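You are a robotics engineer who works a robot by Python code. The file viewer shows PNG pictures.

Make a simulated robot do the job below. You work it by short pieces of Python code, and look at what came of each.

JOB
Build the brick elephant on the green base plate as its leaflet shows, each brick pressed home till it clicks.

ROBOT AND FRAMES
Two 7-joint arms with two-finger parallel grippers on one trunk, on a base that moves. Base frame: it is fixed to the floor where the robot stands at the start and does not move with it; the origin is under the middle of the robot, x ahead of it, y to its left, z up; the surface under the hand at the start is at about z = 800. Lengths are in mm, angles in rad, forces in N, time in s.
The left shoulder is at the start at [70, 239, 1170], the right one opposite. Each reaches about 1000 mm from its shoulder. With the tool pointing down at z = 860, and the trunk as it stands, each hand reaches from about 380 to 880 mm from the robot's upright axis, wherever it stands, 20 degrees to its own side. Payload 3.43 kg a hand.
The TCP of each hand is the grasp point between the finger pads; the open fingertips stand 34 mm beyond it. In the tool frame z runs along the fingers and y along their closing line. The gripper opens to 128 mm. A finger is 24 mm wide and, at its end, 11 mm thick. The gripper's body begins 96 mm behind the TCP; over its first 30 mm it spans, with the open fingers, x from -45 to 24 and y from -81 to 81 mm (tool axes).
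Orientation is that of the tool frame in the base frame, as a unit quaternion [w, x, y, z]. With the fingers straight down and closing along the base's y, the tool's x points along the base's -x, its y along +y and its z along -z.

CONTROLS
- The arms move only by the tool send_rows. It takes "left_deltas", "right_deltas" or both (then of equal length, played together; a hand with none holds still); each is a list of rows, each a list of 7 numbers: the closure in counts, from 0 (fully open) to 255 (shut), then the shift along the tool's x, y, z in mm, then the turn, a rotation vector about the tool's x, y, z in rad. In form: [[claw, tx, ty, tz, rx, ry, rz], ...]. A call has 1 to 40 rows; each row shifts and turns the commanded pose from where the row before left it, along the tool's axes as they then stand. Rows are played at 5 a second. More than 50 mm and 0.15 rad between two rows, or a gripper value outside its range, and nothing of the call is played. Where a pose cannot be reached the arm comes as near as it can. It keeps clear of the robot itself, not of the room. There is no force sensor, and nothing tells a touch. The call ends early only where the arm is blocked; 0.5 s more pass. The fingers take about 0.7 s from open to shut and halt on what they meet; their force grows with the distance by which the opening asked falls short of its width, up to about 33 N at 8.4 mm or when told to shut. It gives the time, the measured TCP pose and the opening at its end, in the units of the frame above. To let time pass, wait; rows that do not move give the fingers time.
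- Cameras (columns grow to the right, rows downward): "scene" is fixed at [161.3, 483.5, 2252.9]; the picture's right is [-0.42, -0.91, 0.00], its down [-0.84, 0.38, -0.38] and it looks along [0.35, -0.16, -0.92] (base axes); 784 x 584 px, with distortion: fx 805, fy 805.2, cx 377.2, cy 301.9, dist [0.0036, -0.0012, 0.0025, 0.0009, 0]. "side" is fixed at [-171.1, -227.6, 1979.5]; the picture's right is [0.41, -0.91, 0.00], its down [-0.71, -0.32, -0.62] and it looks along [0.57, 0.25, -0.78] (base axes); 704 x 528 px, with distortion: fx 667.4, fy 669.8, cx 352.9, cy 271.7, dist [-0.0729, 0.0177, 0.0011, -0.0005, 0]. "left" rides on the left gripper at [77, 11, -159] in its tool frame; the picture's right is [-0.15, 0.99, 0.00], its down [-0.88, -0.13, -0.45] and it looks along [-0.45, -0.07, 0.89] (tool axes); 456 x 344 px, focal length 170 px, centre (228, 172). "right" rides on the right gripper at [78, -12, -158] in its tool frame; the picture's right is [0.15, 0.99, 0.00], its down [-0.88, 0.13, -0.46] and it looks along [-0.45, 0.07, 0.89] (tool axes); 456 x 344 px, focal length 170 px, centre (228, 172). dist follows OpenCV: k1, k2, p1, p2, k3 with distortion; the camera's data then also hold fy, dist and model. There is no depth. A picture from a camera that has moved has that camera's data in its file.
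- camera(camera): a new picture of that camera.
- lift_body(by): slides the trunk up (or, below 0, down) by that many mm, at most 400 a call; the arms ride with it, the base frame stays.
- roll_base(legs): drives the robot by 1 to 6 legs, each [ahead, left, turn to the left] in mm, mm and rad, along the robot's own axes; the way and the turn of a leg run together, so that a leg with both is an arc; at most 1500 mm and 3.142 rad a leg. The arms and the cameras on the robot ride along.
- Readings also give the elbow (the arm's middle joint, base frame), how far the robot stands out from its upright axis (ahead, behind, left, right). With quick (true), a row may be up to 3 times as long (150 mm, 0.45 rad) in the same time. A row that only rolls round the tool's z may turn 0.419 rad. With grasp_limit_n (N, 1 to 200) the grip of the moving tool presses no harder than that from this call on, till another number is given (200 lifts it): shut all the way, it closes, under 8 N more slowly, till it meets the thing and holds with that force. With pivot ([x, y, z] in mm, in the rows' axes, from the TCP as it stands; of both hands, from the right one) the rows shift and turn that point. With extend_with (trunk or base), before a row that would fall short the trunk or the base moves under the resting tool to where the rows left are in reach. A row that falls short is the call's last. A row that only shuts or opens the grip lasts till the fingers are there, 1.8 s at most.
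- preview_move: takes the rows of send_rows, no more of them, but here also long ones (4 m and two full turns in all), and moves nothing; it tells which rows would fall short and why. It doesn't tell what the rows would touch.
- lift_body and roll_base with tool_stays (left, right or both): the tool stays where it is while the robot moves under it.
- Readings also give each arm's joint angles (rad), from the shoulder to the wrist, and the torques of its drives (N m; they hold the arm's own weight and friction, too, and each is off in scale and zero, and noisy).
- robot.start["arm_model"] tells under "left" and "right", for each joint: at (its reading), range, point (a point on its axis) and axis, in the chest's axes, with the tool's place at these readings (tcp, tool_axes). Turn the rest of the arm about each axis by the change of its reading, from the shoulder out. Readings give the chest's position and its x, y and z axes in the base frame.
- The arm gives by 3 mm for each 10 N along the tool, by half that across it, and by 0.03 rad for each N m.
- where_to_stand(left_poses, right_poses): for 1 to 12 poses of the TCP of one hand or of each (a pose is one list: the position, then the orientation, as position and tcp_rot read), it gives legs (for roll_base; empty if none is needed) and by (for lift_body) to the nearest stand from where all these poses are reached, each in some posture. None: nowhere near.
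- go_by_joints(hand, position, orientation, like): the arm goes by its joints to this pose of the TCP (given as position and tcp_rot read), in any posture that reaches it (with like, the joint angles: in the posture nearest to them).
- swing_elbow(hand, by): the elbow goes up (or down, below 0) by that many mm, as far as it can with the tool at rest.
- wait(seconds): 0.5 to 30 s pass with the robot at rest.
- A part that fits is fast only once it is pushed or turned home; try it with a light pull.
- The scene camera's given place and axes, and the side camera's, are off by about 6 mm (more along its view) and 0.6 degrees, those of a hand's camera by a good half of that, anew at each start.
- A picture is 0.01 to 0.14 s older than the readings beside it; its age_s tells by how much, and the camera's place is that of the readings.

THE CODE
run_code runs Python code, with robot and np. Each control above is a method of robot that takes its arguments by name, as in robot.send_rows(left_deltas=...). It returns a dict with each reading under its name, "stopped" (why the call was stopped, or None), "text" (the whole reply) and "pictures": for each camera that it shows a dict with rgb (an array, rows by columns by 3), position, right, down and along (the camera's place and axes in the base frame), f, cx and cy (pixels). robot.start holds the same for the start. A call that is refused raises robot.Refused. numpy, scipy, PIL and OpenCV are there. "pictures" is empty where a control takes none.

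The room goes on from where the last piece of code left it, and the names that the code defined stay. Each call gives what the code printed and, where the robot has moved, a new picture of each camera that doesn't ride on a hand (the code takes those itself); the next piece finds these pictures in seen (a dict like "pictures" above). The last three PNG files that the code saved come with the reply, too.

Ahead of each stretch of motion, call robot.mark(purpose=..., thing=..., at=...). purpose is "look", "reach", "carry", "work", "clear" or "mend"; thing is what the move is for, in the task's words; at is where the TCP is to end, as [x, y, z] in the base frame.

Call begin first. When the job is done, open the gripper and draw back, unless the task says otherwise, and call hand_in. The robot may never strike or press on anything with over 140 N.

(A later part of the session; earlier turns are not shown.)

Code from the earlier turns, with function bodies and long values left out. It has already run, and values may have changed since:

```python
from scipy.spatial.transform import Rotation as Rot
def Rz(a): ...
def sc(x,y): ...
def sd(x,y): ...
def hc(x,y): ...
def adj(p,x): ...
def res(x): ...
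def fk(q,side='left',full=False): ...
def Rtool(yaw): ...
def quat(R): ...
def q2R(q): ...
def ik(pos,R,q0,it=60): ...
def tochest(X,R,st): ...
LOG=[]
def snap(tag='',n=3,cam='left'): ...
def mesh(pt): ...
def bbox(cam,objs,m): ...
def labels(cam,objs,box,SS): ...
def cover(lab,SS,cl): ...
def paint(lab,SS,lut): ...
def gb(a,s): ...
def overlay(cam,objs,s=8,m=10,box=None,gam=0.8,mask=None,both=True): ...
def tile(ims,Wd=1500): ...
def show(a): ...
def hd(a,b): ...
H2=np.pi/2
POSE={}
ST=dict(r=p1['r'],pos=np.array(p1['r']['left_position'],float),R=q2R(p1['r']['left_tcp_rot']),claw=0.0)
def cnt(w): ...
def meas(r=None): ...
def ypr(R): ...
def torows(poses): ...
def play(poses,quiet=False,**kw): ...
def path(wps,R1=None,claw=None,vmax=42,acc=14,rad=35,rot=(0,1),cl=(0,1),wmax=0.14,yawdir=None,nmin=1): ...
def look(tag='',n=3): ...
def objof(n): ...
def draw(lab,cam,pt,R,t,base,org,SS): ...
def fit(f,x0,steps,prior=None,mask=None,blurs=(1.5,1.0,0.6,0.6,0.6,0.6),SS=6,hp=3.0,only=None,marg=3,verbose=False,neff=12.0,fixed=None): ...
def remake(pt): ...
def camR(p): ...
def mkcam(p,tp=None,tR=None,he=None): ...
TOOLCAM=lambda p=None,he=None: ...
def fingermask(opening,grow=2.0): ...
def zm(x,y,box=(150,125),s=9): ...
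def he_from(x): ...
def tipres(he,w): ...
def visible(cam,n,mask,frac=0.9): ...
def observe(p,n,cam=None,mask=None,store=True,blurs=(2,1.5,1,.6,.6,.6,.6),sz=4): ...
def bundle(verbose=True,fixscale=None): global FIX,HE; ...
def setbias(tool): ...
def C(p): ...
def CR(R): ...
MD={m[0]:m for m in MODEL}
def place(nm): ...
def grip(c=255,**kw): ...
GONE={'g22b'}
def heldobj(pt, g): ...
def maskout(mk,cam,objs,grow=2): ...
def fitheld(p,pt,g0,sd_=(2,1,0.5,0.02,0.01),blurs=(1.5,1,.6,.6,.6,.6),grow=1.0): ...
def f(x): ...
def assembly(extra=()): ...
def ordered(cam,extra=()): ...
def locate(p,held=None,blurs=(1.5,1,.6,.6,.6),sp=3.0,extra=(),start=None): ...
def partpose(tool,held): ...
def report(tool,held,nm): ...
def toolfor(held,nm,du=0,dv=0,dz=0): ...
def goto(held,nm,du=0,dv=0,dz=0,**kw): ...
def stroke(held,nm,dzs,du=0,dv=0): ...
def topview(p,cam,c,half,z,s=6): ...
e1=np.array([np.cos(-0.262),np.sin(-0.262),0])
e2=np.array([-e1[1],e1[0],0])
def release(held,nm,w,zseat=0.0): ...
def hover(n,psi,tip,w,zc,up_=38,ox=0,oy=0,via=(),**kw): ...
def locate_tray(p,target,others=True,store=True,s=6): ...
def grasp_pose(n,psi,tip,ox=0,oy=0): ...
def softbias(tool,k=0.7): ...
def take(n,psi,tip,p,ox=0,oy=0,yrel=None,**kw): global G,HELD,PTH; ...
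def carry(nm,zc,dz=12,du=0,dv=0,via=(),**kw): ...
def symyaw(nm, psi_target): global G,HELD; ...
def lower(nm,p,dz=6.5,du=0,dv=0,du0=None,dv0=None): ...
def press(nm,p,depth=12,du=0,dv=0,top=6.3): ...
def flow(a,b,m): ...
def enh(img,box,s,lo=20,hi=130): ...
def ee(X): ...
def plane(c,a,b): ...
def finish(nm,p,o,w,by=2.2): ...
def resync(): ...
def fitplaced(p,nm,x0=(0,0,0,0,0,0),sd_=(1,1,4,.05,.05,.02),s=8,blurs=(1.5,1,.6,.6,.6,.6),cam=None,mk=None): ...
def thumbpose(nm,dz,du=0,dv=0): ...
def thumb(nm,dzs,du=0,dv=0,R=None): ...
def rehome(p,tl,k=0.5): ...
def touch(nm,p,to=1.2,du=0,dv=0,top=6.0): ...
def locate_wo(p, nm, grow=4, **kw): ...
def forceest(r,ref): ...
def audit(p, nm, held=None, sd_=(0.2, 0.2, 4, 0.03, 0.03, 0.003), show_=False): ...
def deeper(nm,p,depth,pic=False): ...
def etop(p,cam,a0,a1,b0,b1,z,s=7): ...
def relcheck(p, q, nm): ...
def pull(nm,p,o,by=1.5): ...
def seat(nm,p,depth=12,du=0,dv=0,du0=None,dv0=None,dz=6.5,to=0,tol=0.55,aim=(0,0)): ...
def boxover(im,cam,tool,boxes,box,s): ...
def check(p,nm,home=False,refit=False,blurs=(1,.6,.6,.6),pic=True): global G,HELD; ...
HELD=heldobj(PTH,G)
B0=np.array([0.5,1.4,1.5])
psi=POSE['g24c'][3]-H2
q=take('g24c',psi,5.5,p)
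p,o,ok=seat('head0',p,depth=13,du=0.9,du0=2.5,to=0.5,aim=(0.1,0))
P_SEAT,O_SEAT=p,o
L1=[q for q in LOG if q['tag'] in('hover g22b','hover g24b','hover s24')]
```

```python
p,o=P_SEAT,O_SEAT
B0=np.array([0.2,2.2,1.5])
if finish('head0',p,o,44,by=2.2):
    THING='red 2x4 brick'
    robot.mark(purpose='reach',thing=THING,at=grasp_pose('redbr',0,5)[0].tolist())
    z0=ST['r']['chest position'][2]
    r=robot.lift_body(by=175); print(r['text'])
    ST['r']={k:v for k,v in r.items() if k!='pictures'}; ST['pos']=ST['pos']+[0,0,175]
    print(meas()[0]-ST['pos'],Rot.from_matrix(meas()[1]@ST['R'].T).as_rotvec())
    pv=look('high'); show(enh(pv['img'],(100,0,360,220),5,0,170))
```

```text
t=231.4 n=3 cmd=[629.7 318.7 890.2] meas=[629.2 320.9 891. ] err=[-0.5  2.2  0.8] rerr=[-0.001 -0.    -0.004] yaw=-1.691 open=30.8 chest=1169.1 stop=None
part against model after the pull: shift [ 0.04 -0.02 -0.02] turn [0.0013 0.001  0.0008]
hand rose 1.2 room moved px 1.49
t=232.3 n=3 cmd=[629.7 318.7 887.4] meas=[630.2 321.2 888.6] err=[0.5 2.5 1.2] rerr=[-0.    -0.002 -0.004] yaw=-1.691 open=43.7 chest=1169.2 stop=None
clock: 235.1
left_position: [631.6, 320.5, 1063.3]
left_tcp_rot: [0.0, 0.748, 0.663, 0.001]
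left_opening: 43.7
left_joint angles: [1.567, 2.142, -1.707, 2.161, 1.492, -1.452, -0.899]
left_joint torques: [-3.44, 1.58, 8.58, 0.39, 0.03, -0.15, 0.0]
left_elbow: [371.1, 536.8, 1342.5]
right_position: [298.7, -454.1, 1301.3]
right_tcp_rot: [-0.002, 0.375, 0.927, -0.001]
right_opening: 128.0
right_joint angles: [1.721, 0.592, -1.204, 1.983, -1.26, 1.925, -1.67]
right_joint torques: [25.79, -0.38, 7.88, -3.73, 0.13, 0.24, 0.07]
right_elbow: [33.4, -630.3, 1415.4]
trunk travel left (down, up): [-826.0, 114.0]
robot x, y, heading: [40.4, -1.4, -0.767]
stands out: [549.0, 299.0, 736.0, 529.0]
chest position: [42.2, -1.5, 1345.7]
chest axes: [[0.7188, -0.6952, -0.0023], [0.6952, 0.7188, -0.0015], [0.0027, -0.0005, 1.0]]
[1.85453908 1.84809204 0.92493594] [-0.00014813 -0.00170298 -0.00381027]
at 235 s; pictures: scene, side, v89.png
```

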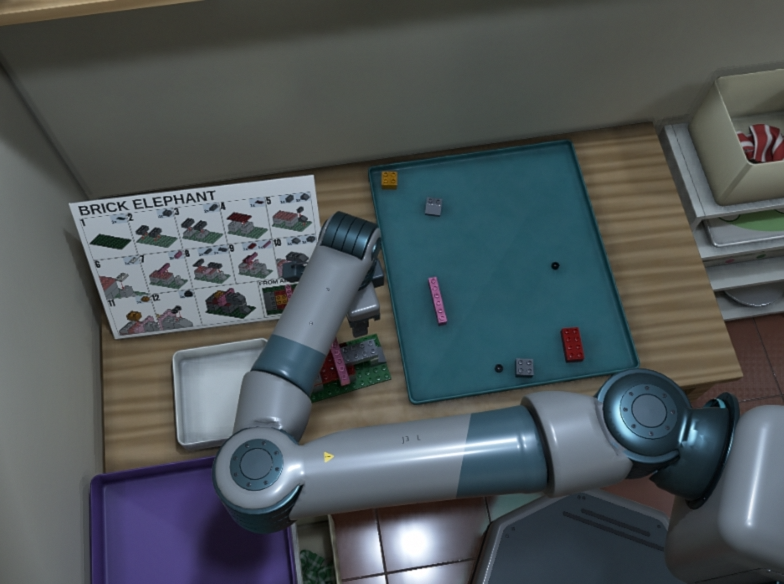

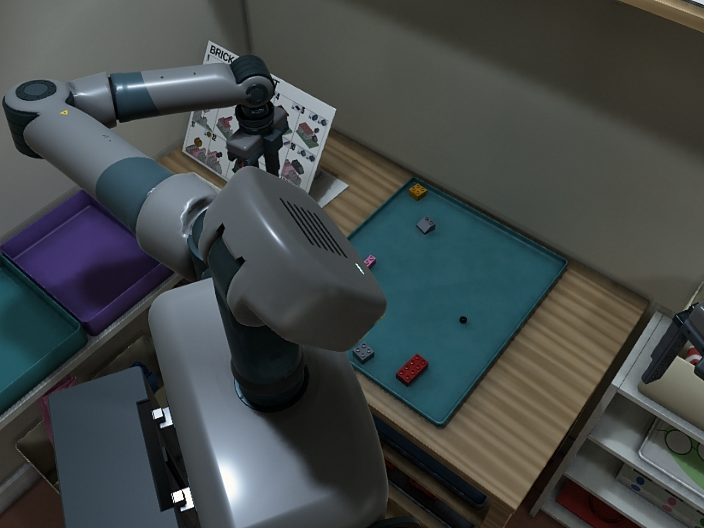

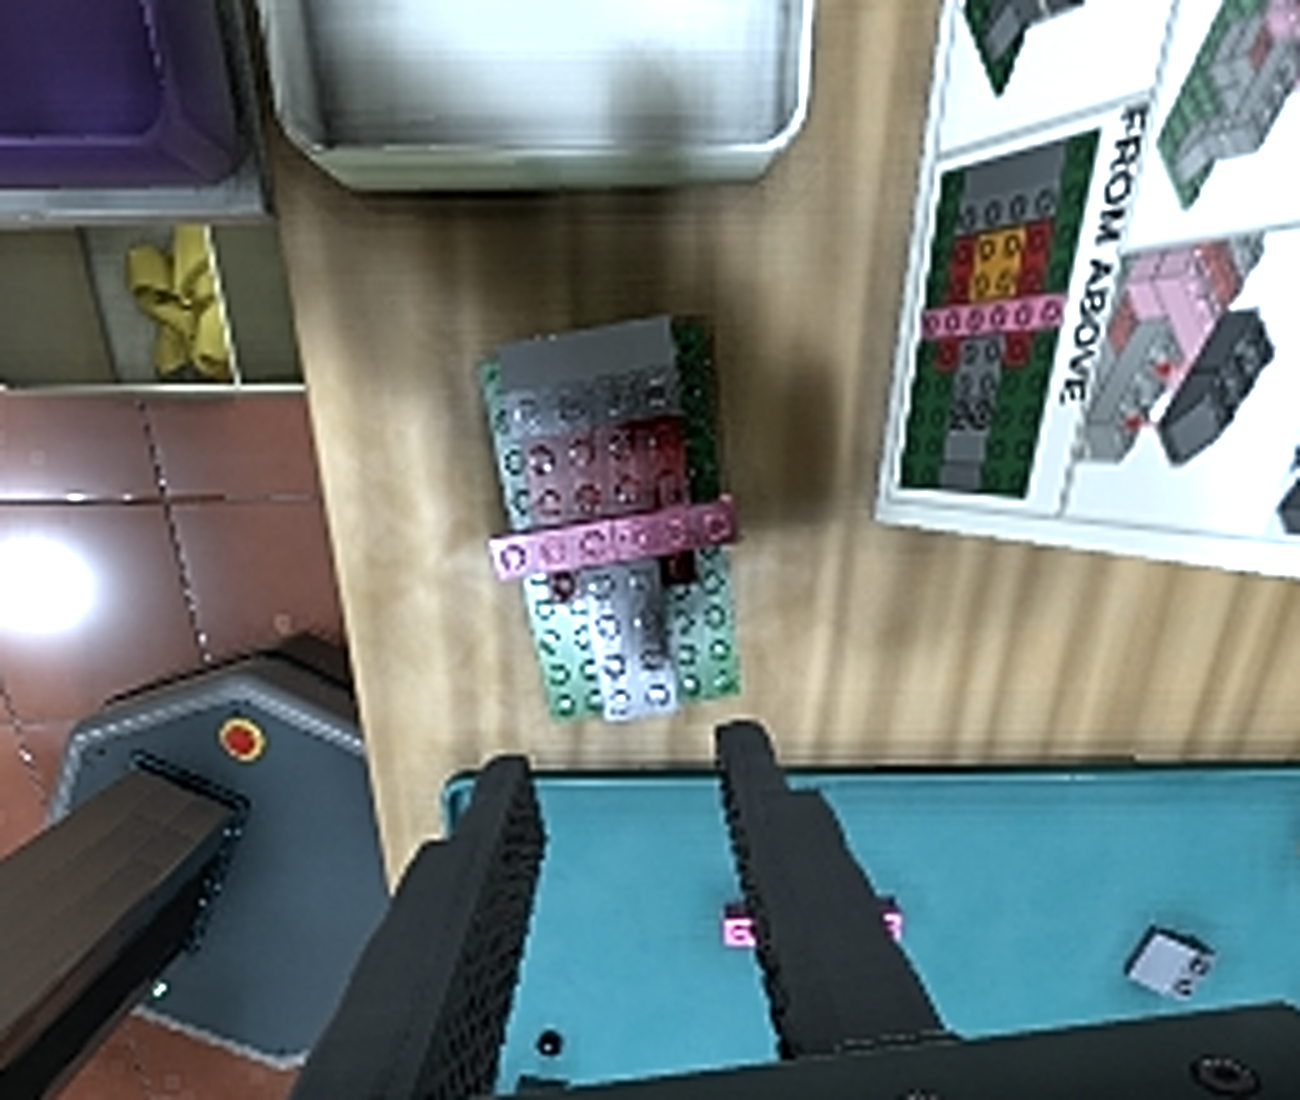

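```python
ST['b']=np.array([0.8,1.8,1.2])
psi=POSE['redbr'][3]; g,R=grasp_pose('redbr',psi,5,ox=-1)
ps=path([C([575,100,945]),C(g+[0,0,38])],CR(R),cnt(76),rad=90,cl=(0.1,0.6))
pv=robot.preview_move(left_deltas=torows(ps))['text']; print(pv)
if 'every row' in pv:
    play(ps); p=look('hover redbr'); locate_tray(p,'redbr'); print(ST['r']['left_joint angles'])
```

```text
every row is in reach
t=238.4 n=14 cmd=[495.4 -63.9 879.6] meas=[496.6 -62.8 881.2] err=[1.2 1.1 1.6] rerr=[-0.005  0.007  0.001] yaw=-1.909 open=75.7 chest=1345.0 stop=None
g22a 0.88, redbr 0.73, blkA 0.85, blkB 0.9, 
target resid [-0.126 -0.437 -1.138  0.003]
tool-reading [-0.4   0.38 -0.76] tool-cmd [0.77 1.45 0.88] redbr [495.948 -63.07  803.812  -1.91 ] HE [  75.83   13.9  -157.34]
[1.323, 0.969, -2.08, 2.314, 0.942, -1.171, 0.372]
at 238 s; pictures: scene, side, v90.png
```

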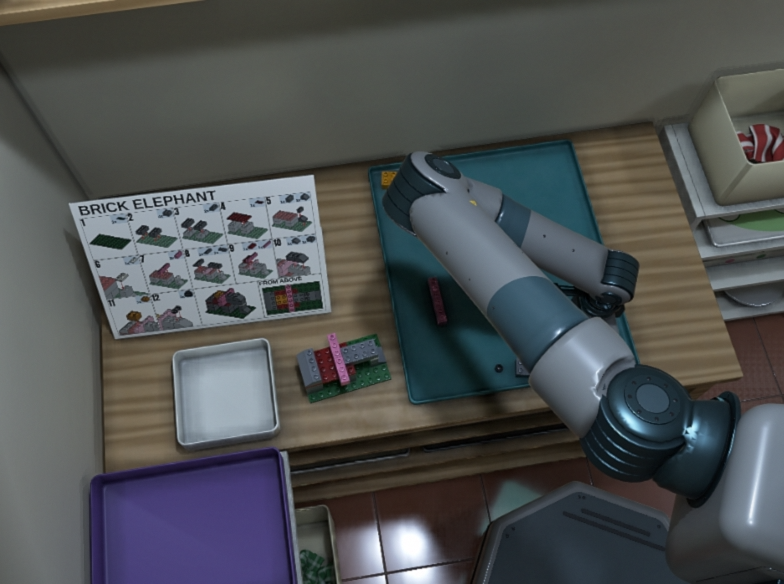

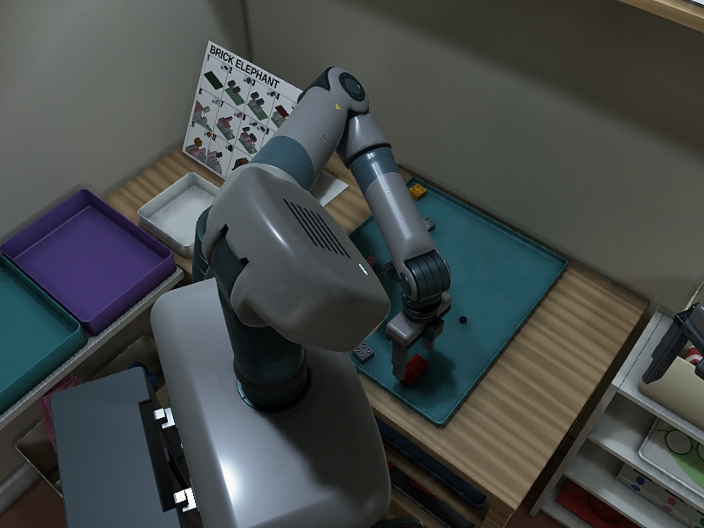

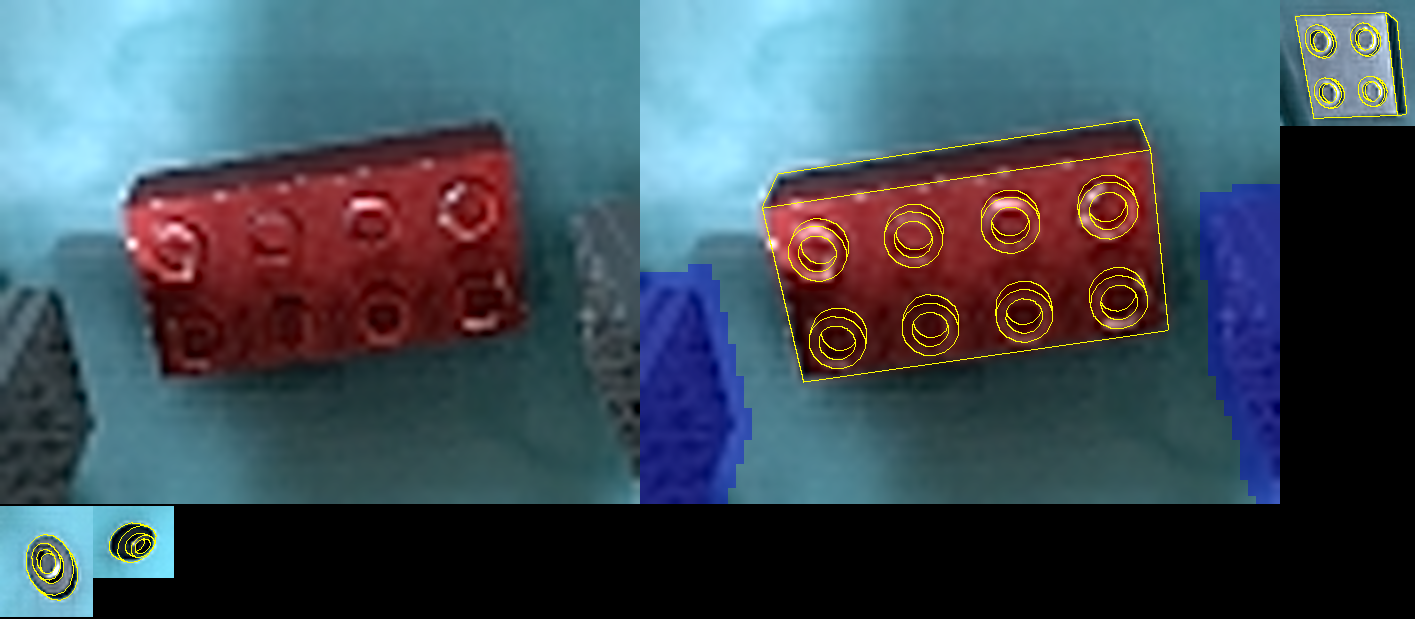

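```python
print({k:np.round(v,2).tolist() for k,v in POSE.items() if k not in GONE})
print(ST['pos'],ST['b'],B0)
from PIL import Image
Image.fromarray(p['rgb']).resize((912,688),Image.LANCZOS).save('/tmp/h.png') if 'rgb' in p else print(p.keys())
```

```text
{'g22a': [491.99, 42.15, 803.81, -2.03], 'orange': [969.85, 104.63, 803.81, -2.0], 'redbr': [495.95, -63.07, 803.81, -1.91], 'p6': [681.86, 132.05, 803.81, 4.48], 's22a': [875.58, 47.82, 803.81, -3.7], 'blkA': [512.46, 83.65, 803.81, 0.0], 'blkB': [657.83, -117.83, 803.81, 0.0], 'base': [633.86, 352.16, 798.64, -1.69]}
[495.42355159 -63.86874478 879.55870003] [0.8 1.8 1.2] [0.2 2.2 1.5]
at 238 s; pictures: h.png
```

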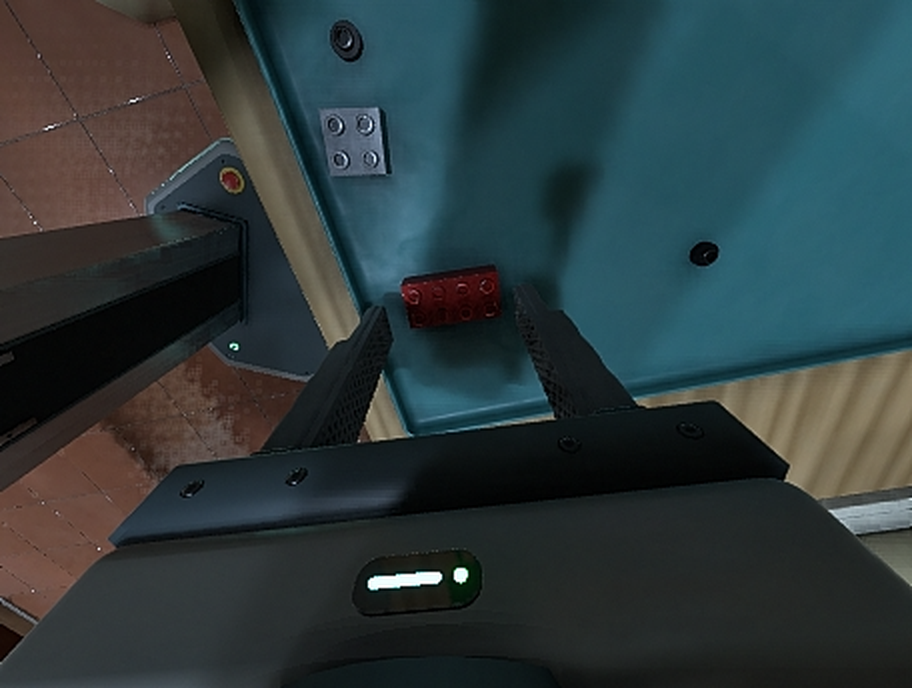

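```python
print(e1,e2)
psi=POSE['redbr'][3]; g,R=grasp_pose('redbr',psi,5,-1,0)
for sx in(-12,12):
    for sy in(-49,49):
        print(sx,sy,np.round(ee(g+R@[sx,sy,34]),1))
```

```text
[ 0.96587388 -0.25901282  0.        ] [0.25901282 0.96587388 0.        ]
-12 -49 [[445.7  60.3 808.8]]
-12 49 [[543.4  52.8 808.8]]
12 -49 [[447.5  84.3 808.8]]
12 49 [[545.2  76.7 808.8]]
at 238 s; pictures: none, as the robot has not moved
```

```python
psi=POSE['redbr'][3]; q=take('redbr',psi,5,p,ox=-1)
print(q['r']['left_opening'])
```

```text
t=239.7 n=5 cmd=[495.5 -63.7 841.8] meas=[496.5 -62.  844.8] err=[1.  1.7 3. ] rerr=[-0.004  0.009  0.001] yaw=-1.909 open=75.7 chest=1345.0 stop=None
t=240.7 n=1 cmd=[495.5 -63.7 841.8] meas=[496.1 -62.5 844.9] err=[0.6 1.2 3.1] rerr=[-0.002  0.003  0.001] yaw=-1.909 open=62.6 chest=1345.0 stop=None
2 parts; tool-reading [-0.26 -0.44 -1.02] tool-target [-0.45 -0.81  1.07] [-0.0011  0.0024]
held [ 0.041  0.    40.039 -0.     0.   ] -> [ 0.591 -0.082 40.044  0.001 -0.003] [0.07 0.12 0.05 0.   0.  ] 0.65
62.6
at 241 s; pictures: scene, side, v91.png
```

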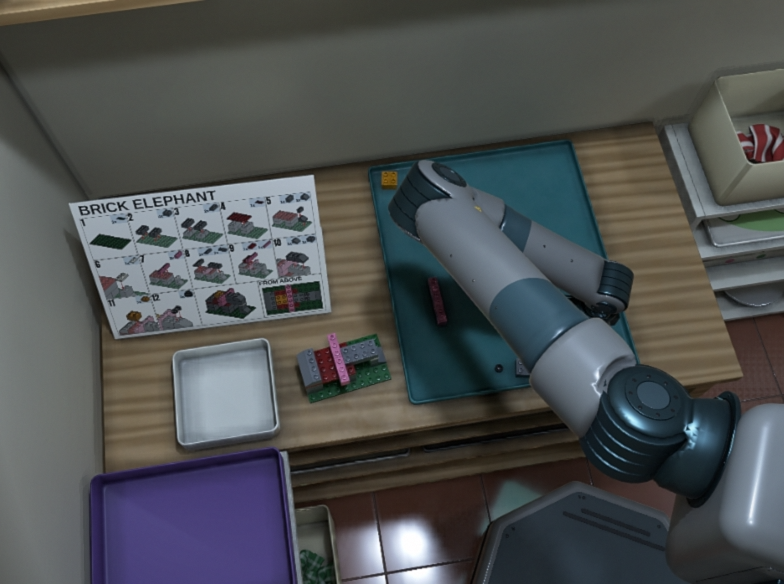

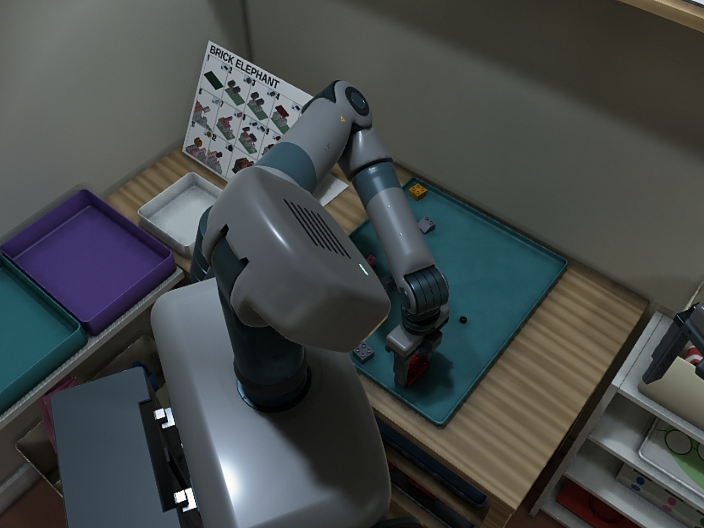

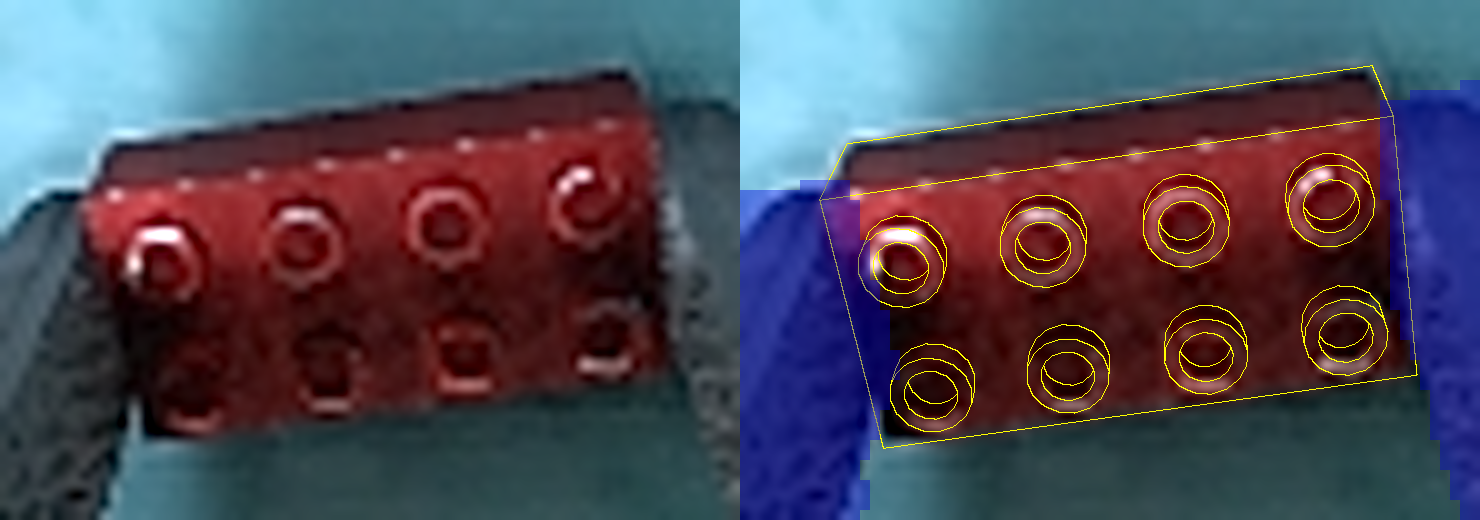

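```python
for k,v in MD.items(): print(k,v[1]['nx'],v[1]['ny'],v[1]['h'],v[2:6],v[7])
symyaw('redbr',-1.68); ST['b']=B0.copy()
print(toolfor(HELD,'redbr')[0], ypr(toolfor(HELD,'redbr')[1]))
p=carry('redbr',936,dz=27,lift=70,via=[(560,100,936)])
if p: o=check(p,'redbr',home=True,refit=True)
```

```text
base 10 6 6.4 (5, 3, -1, 0) 1
legA 2 2 19.2 (1, 2, 0, 0) 2
legB 2 2 19.2 (1, 4, 0, 0) 2
legC 2 2 19.2 (5, 2, 0, 0) 2
legD 2 2 19.2 (5, 4, 0, 0) 2
hipR 2 4 19.2 (1, 3, 3, 0) 3
hipF 2 4 19.2 (5, 3, 3, 0) 3
redpl 6 4 6.4 (3, 3, 6, 0) 4
trunk0 2 2 19.2 (9, 3, 0, 0) 5
trunk1 1 2 19.2 (8.5, 3, 3, 0) 5
white 1 2 6.4 (8.5, 3, 6, 0) 6
earA 1 3 19.2 (4.5, 1.5, 7, 0) 7
earB 1 3 19.2 (4.5, 4.5, 7, 0) 7
rump 2 4 19.2 (1, 3, 7, 3.141592653589793) 8
head0 2 4 19.2 (7, 3, 7, 1.5707963267948966) 8
redbr 2 4 19.2 (3, 3, 7, 0) 9
ear6 1 6 19.2 (4.5, 3, 10, 0) 9
head1 2 2 19.2 (6, 3, 10, 0) 10
head2 2 2 19.2 (8, 3, 10, 0) 10
orange 2 2 19.2 (3, 3, 10, 0) 11
eyeA 1 1 6.4 (7.5, 2.5, 13, 0) 12
eyeB 1 1 6.4 (7.5, 3.5, 13, 0) 12
[637.71573079 384.46612249 889.88714272] (np.float64(-1.688225256865635), array([ 0.00251077, -0.0002962 ]))
t=244.5 n=16 cmd=[637.5 382.3 915.4] meas=[640.4 383.2 918.2] err=[2.9 0.9 2.8] rerr=[-0.001  0.004 -0.004] yaw=-1.692 open=62.2 chest=1348.5 stop=None
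held now [ 0.231  0.047 40.051  0.001 -0.002] [0.12 0.09 0.05 0.   0.  ] 0.39
locate: tool-reading [-1.54  1.14  0.05] [-0.0006  0.0001 -0.0007] sd [0.15 0.21 0.31] r2 0.71 last [-0.   -0.02 -0.03]
plate moved [ 0.22 -0.51] 0.0007
redbr off (u,v,z) [-0.29  1.1  28.36] tilt u,v, yaw [-0.0044 -0.0016 -0.0056]
tool-cmd [1.54 1.57 2.87]
at 245 s; pictures: scene, side, v92.png
```

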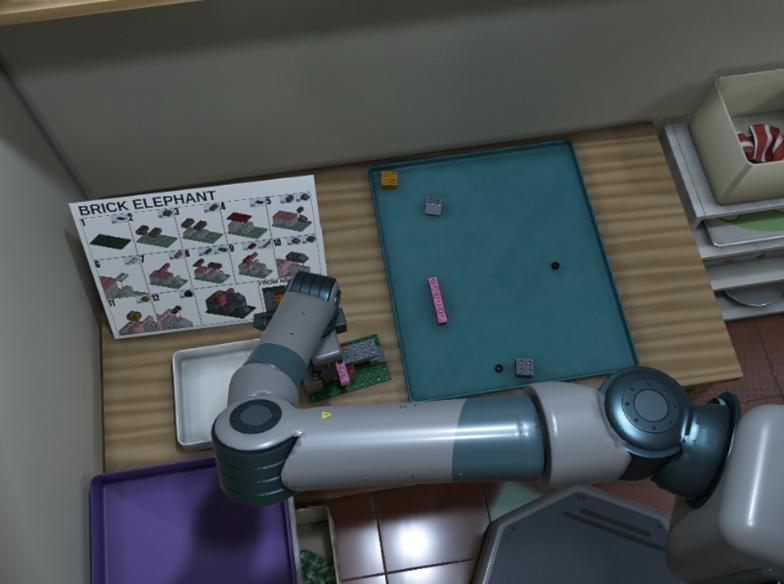

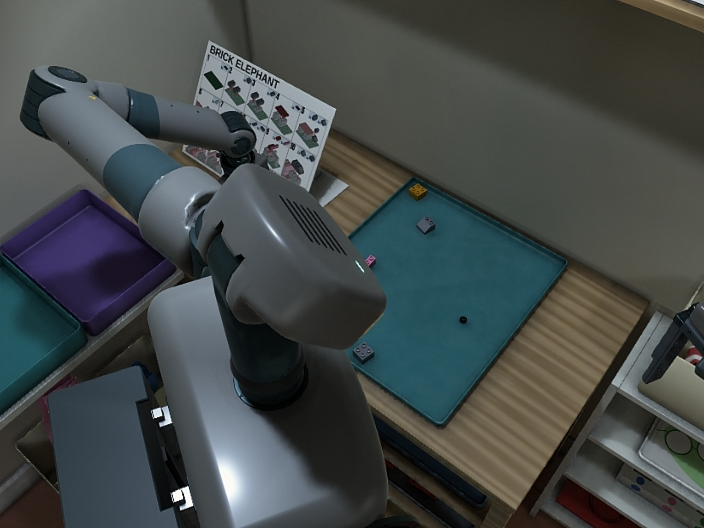

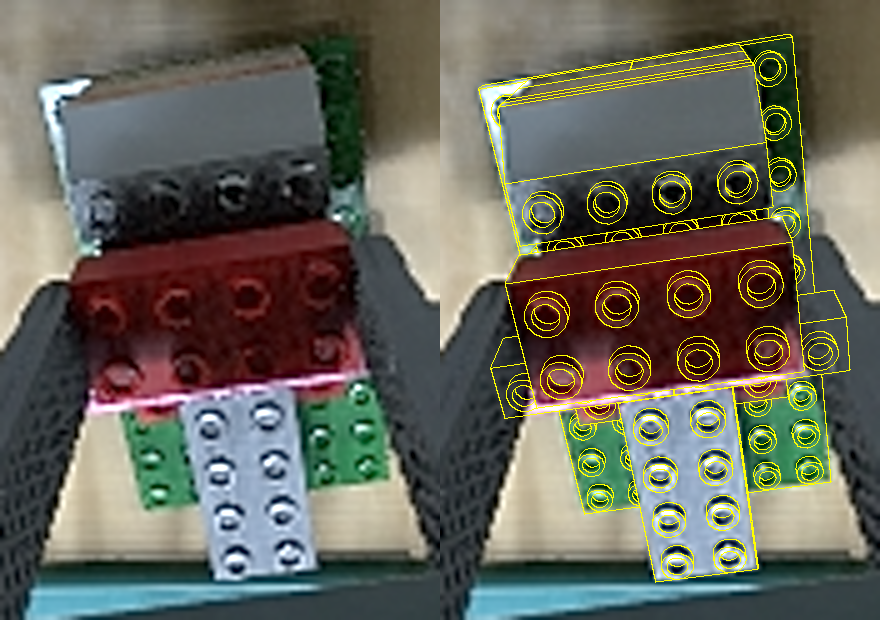

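```python
p=lower('redbr',p,dz=21); o=check(p,'redbr',refit=True)
```

```text
t=245.5 n=3 cmd=[636.3 382.  908.2] meas=[637.5 384.  910.2] err=[1.2 2.  2. ] rerr=[-0.005  0.001  0.001] yaw=-1.684 open=62.2 chest=1348.5 stop=None
held now [ 0.129  0.039 40.054  0.001 -0.002] [0.12 0.09 0.05 0.   0.  ] 0.39
locate: tool-reading [-0.49  0.37  0.05] [-0.0005 -0.      0.0015] sd [0.13 0.19 0.29] r2 0.75 last [0.   0.01 0.01]
redbr off (u,v,z) [-0.55 -0.82 20.36] tilt u,v, yaw [ 0.0002 -0.0052  0.0052]
tool-cmd [0.67 2.38 2.09]
at 245 s; pictures: scene, side, v93.png
```

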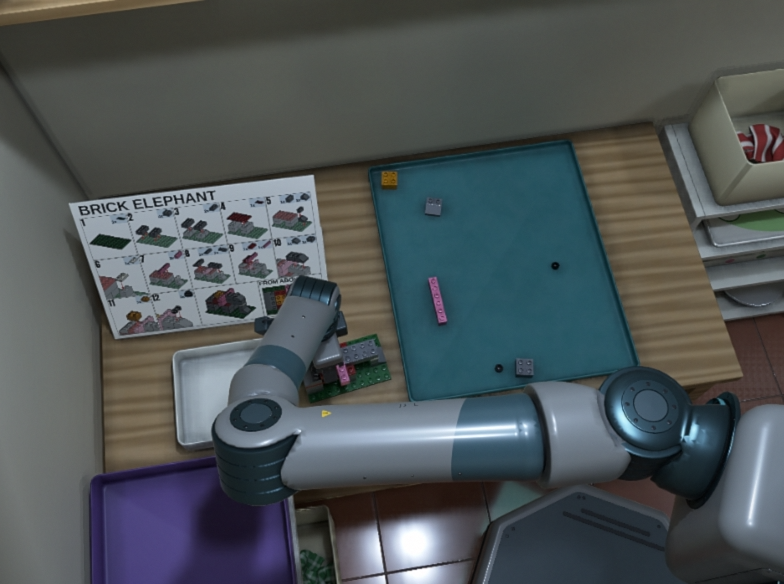

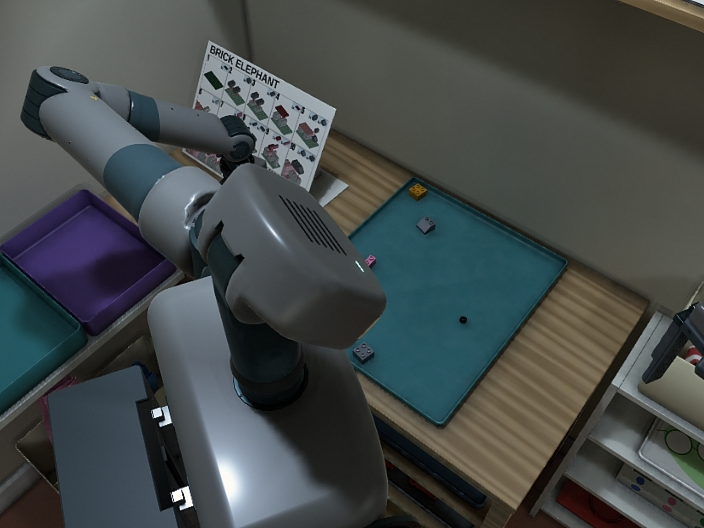

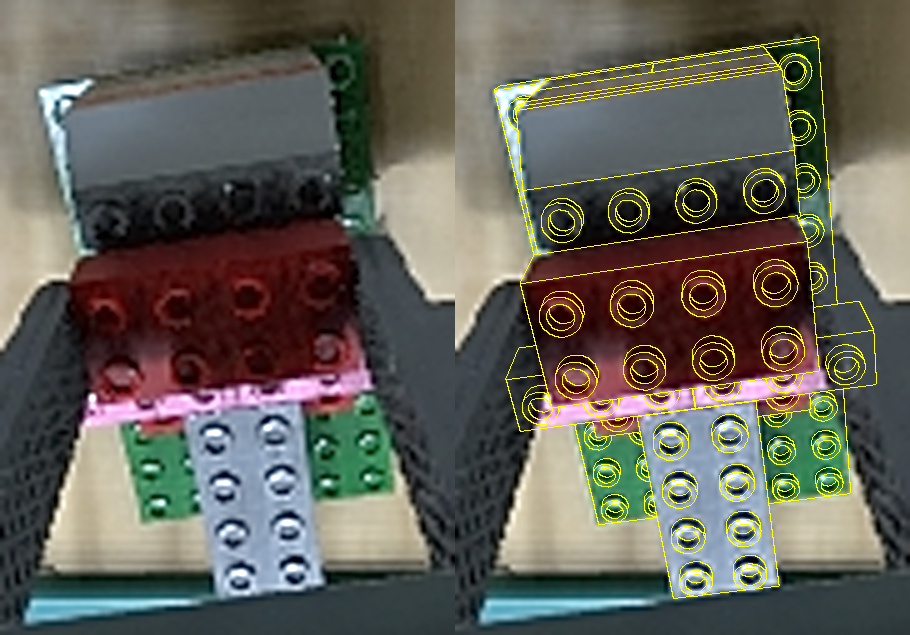

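```python
softbias(p['tool'],1.0)
robot.mark(purpose='carry',thing=THING,at=toolfor(HELD,'redbr')[0].tolist())
r=play(stroke(HELD,'redbr',[20.4,20.0,19.0,17.5,16.0])); print(r['left_joint torques'])
p=look('slot'); o=check(p,'redbr',refit=True)
```

```text
t=246.8 n=5 cmd=[637.1 381.2 903.8] meas=[637.8 382.4 904.2] err=[0.7 1.2 0.4] rerr=[-0.006  0.001 -0.005] yaw=-1.694 open=62.2 chest=1348.5 stop=None
[-2.92, 3.62, 7.4, 0.26, -0.13, -0.03, 0.14]
held now [-0.092  0.037 40.057  0.002 -0.002] [0.11 0.09 0.05 0.   0.  ] 0.42
locate: tool-reading [0.01 1.28 0.6 ] [-0.0007  0.      0.0036] sd [0.11 0.17 0.26] r2 0.79 last [-0.01  0.02  0.06]
redbr off (u,v,z) [-0.17  0.06 14.91] tilt u,v, yaw [ 0.0002 -0.0052 -0.0025]
tool-cmd [0.74 2.52 1.  ]
at 247 s; pictures: scene, side, v94.png
```

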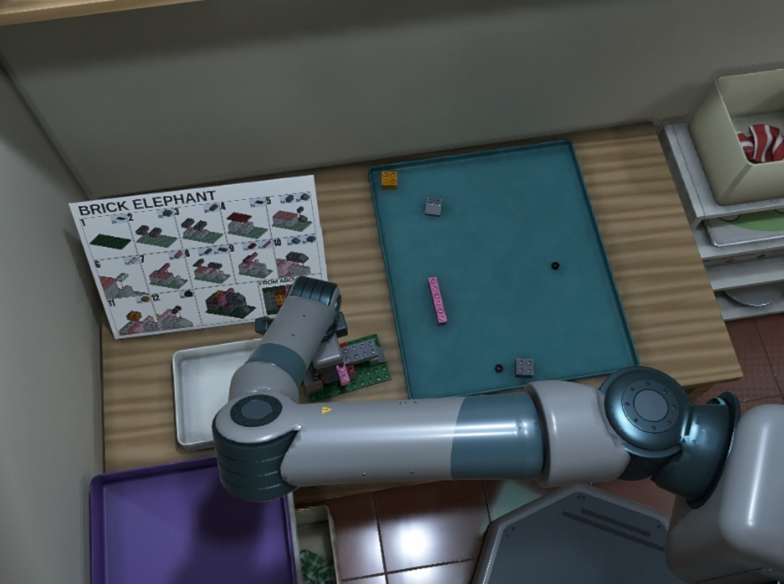

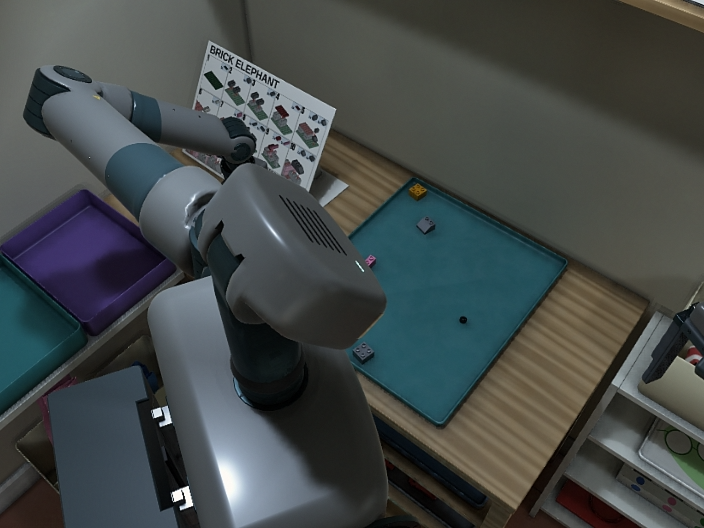

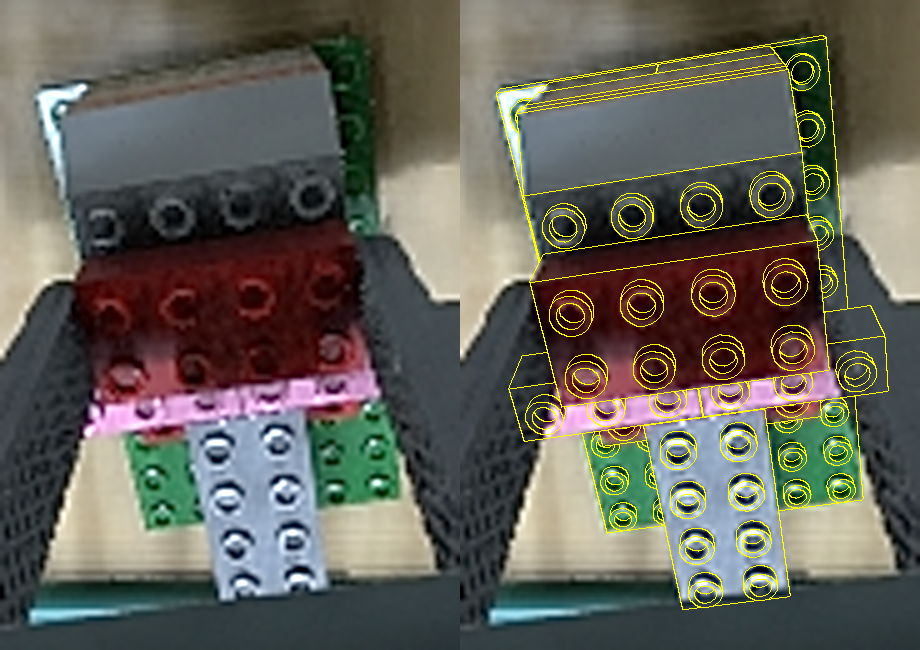

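```python
softbias(p['tool'],0.8)
robot.mark(purpose='work',thing=THING,at=toolfor(HELD,'redbr')[0].tolist())
r=play(stroke(HELD,'redbr',[13,9.5,6.5,4.5,2.5,0])); print(r['left_joint torques'])
p=look('touch'); o=check(p,'redbr',refit=True,pic=False)
if np.abs(o[0][:2]).max()<0.55 or o[0][2]<2.2:
    p,o=deeper('redbr',p,13,pic=True)
```

```text
t=248.2 n=6 cmd=[637.  380.8 888.7] meas=[638.2 382.9 894.3] err=[1.2 2.1 5.6] rerr=[-0.006  0.001 -0.007] yaw=-1.694 open=62.2 chest=1347.7 stop=None
[-3.43, 1.72, 5.49, -0.3, 0.06, 0.15, 0.0]
held now [-0.08   0.039 40.057 -0.    -0.002] [0.11 0.09 0.05 0.   0.  ] 0.46
locate: tool-reading [-0.3   1.43 -0.46] [-0.0007 -0.0003  0.01  ] sd [0.09 0.15 0.23] r2 0.8 last [-0.    0.02  0.03]
redbr off (u,v,z) [-0.81  0.09  3.94] tilt u,v, yaw [ 0.0006 -0.0051  0.0022]
tool-cmd [0.91 3.51 5.16]
at 248 s; pictures: scene, side
```

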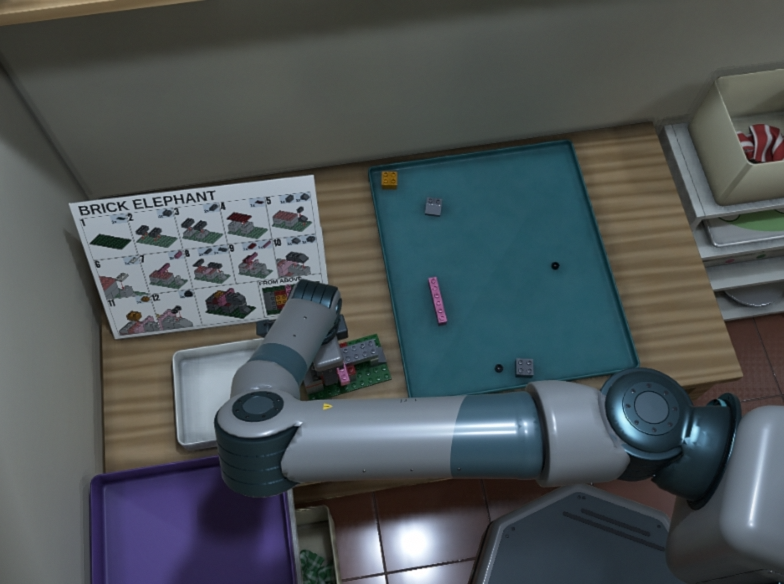

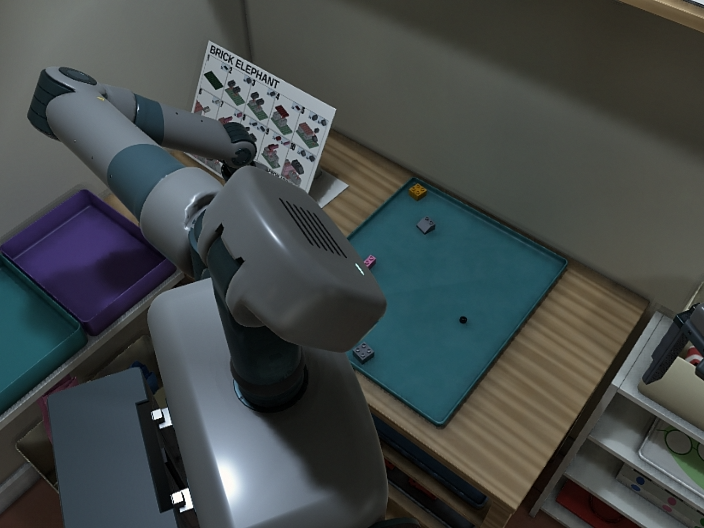

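```python
cam=mkcam(p); objs,_=ordered(cam); t,R=partpose(p['tool'],HELD); show(overlay(cam,objs+[(PTH,R,t)],s=8,m=2))
for g0 in ([0.6,0.05,40.05,0,0],[-0.1,0.05,40.05,0,0]):
    g,sg,r2,im=fitheld(p,PTH,np.array(g0),sd_=(1,0.1,0.05,0.005,0.003),blurs=(1,.6,.6,.6,.6,.6)); print(np.round(g,3),r2)
show(im)
g,sg,r2,im=fitheld(q,PTH,np.array([0,0.05,40.05,0,0]),sd_=(1,0.1,0.05,0.005,0.003),blurs=(1,.6,.6,.6,.6,.6)); print(np.round(g,3),r2)
```

```text
[-0.061  0.037 40.051 -0.001  0.   ] 0.4597628482070073
[-0.078  0.039 40.05  -0.001  0.   ] 0.45991690105123006
[ 0.588  0.008 40.056  0.001 -0.002] 0.6462604327883612
at 248 s; pictures: v95.png, v96.png
```

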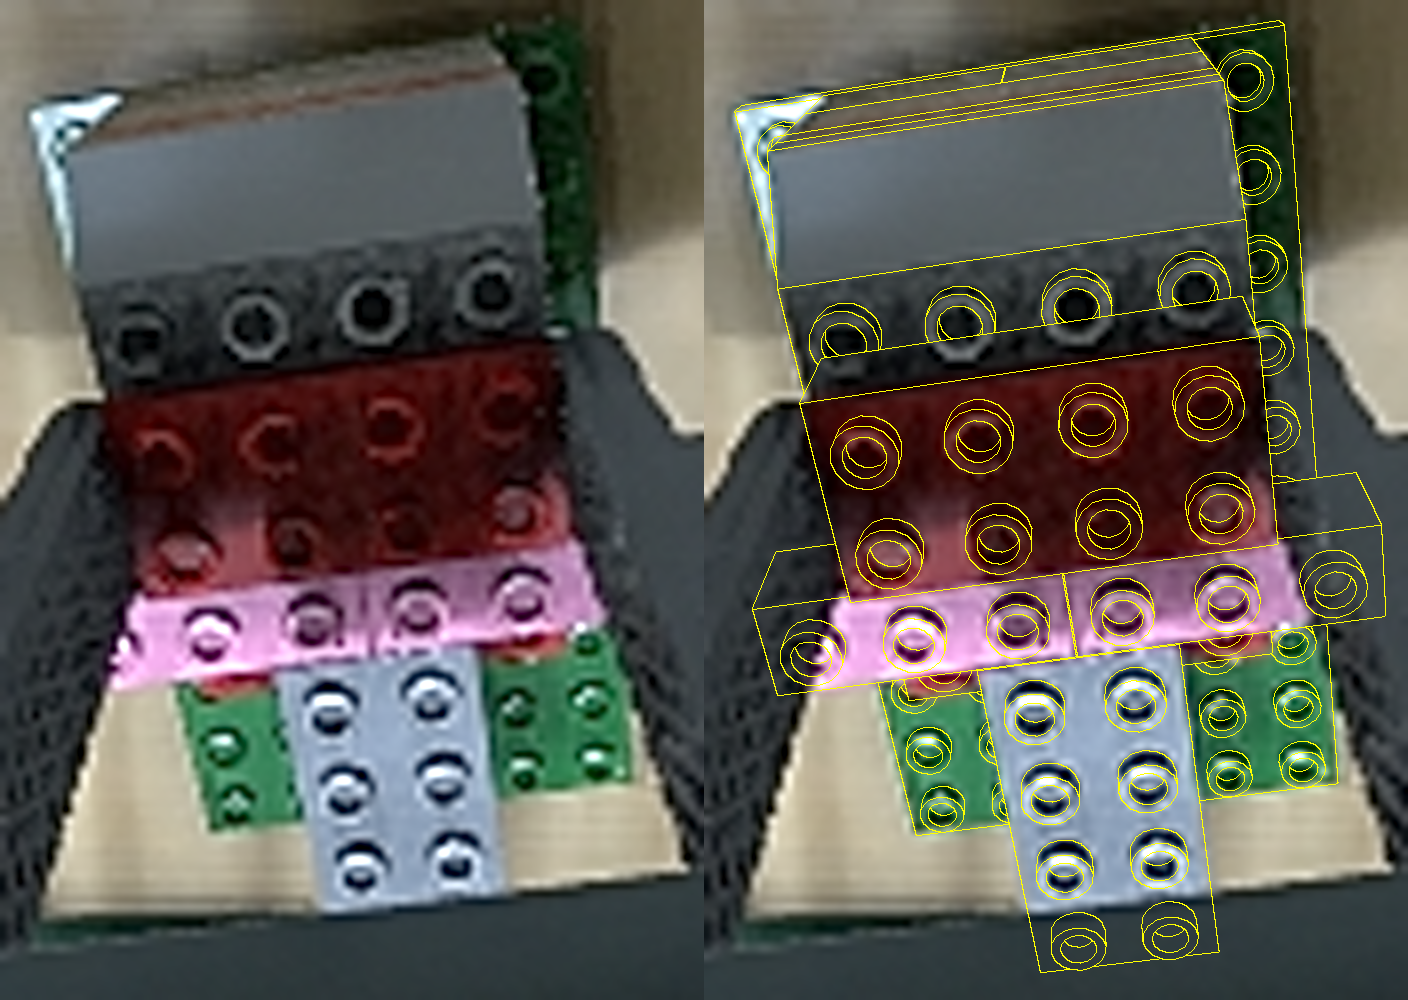

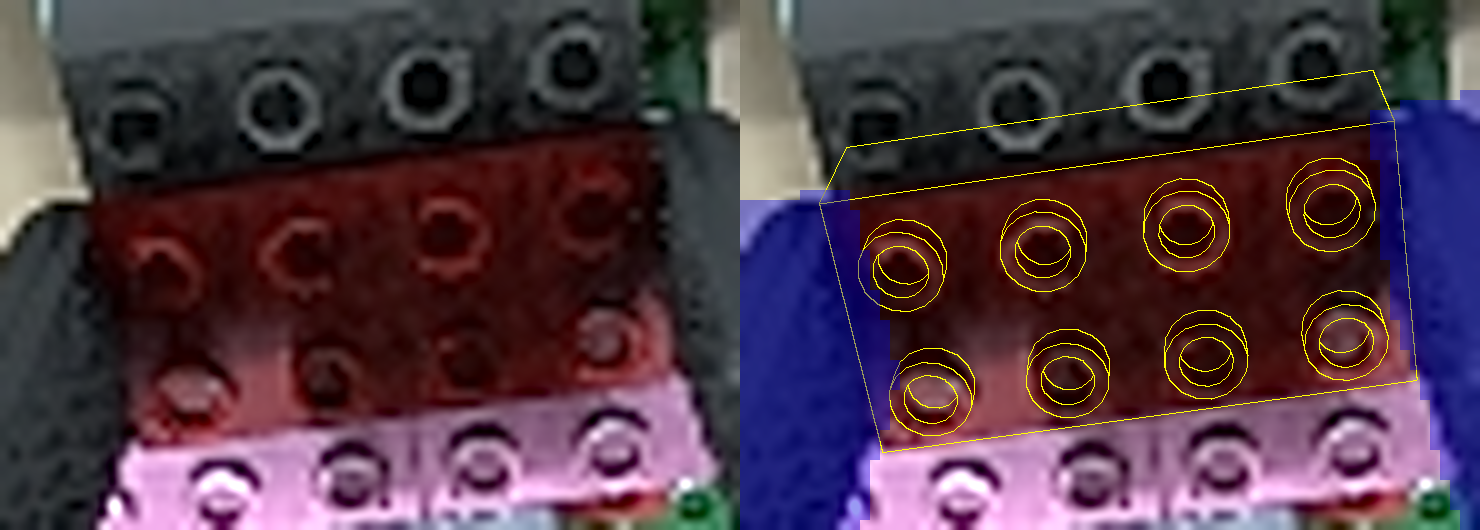

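```python
b=ST['pos'].copy(); U=Rz(POSE['base'][3])@[1,0,0]
r=play([(b+U*s-[0,0,d],ST['R'],ST['claw']) for s,d in[(0.5,1.5),(0.6,5),(0.6,8.5),(0.6,12)]]); print(r['left_joint torques'],r['left_opening'])
if r['stopped']: resync()
p=look('deeper'); o=check(p,'redbr',refit=True)
```

```text
t=249.4 n=4 cmd=[636.9 380.2 876.7] meas=[638.7 383.6 891. ] err=[ 1.8  3.4 14.3] rerr=[-0.004 -0.001 -0.005] yaw=-1.692 open=62.2 chest=1347.0 stop=None
[-3.76, -1.27, 0.67, 2.57, 1.06, 1.01, 0.12] 62.2
held now [ 0.307  0.04  40.051 -0.002 -0.002] [0.1  0.09 0.05 0.   0.  ] 0.53
locate: tool-reading [-0.82  0.57 -0.56] [-0.0006  0.0003  0.008 ] sd [0.09 0.14 0.22] r2 0.81 last [-0.01  0.    0.01]
redbr off (u,v,z) [-0.32  0.11  0.55] tilt u,v, yaw [ 0.0013 -0.004   0.0001]
tool-cmd [ 0.96  3.95 13.76]
at 249 s; pictures: scene, side, v97.png
```

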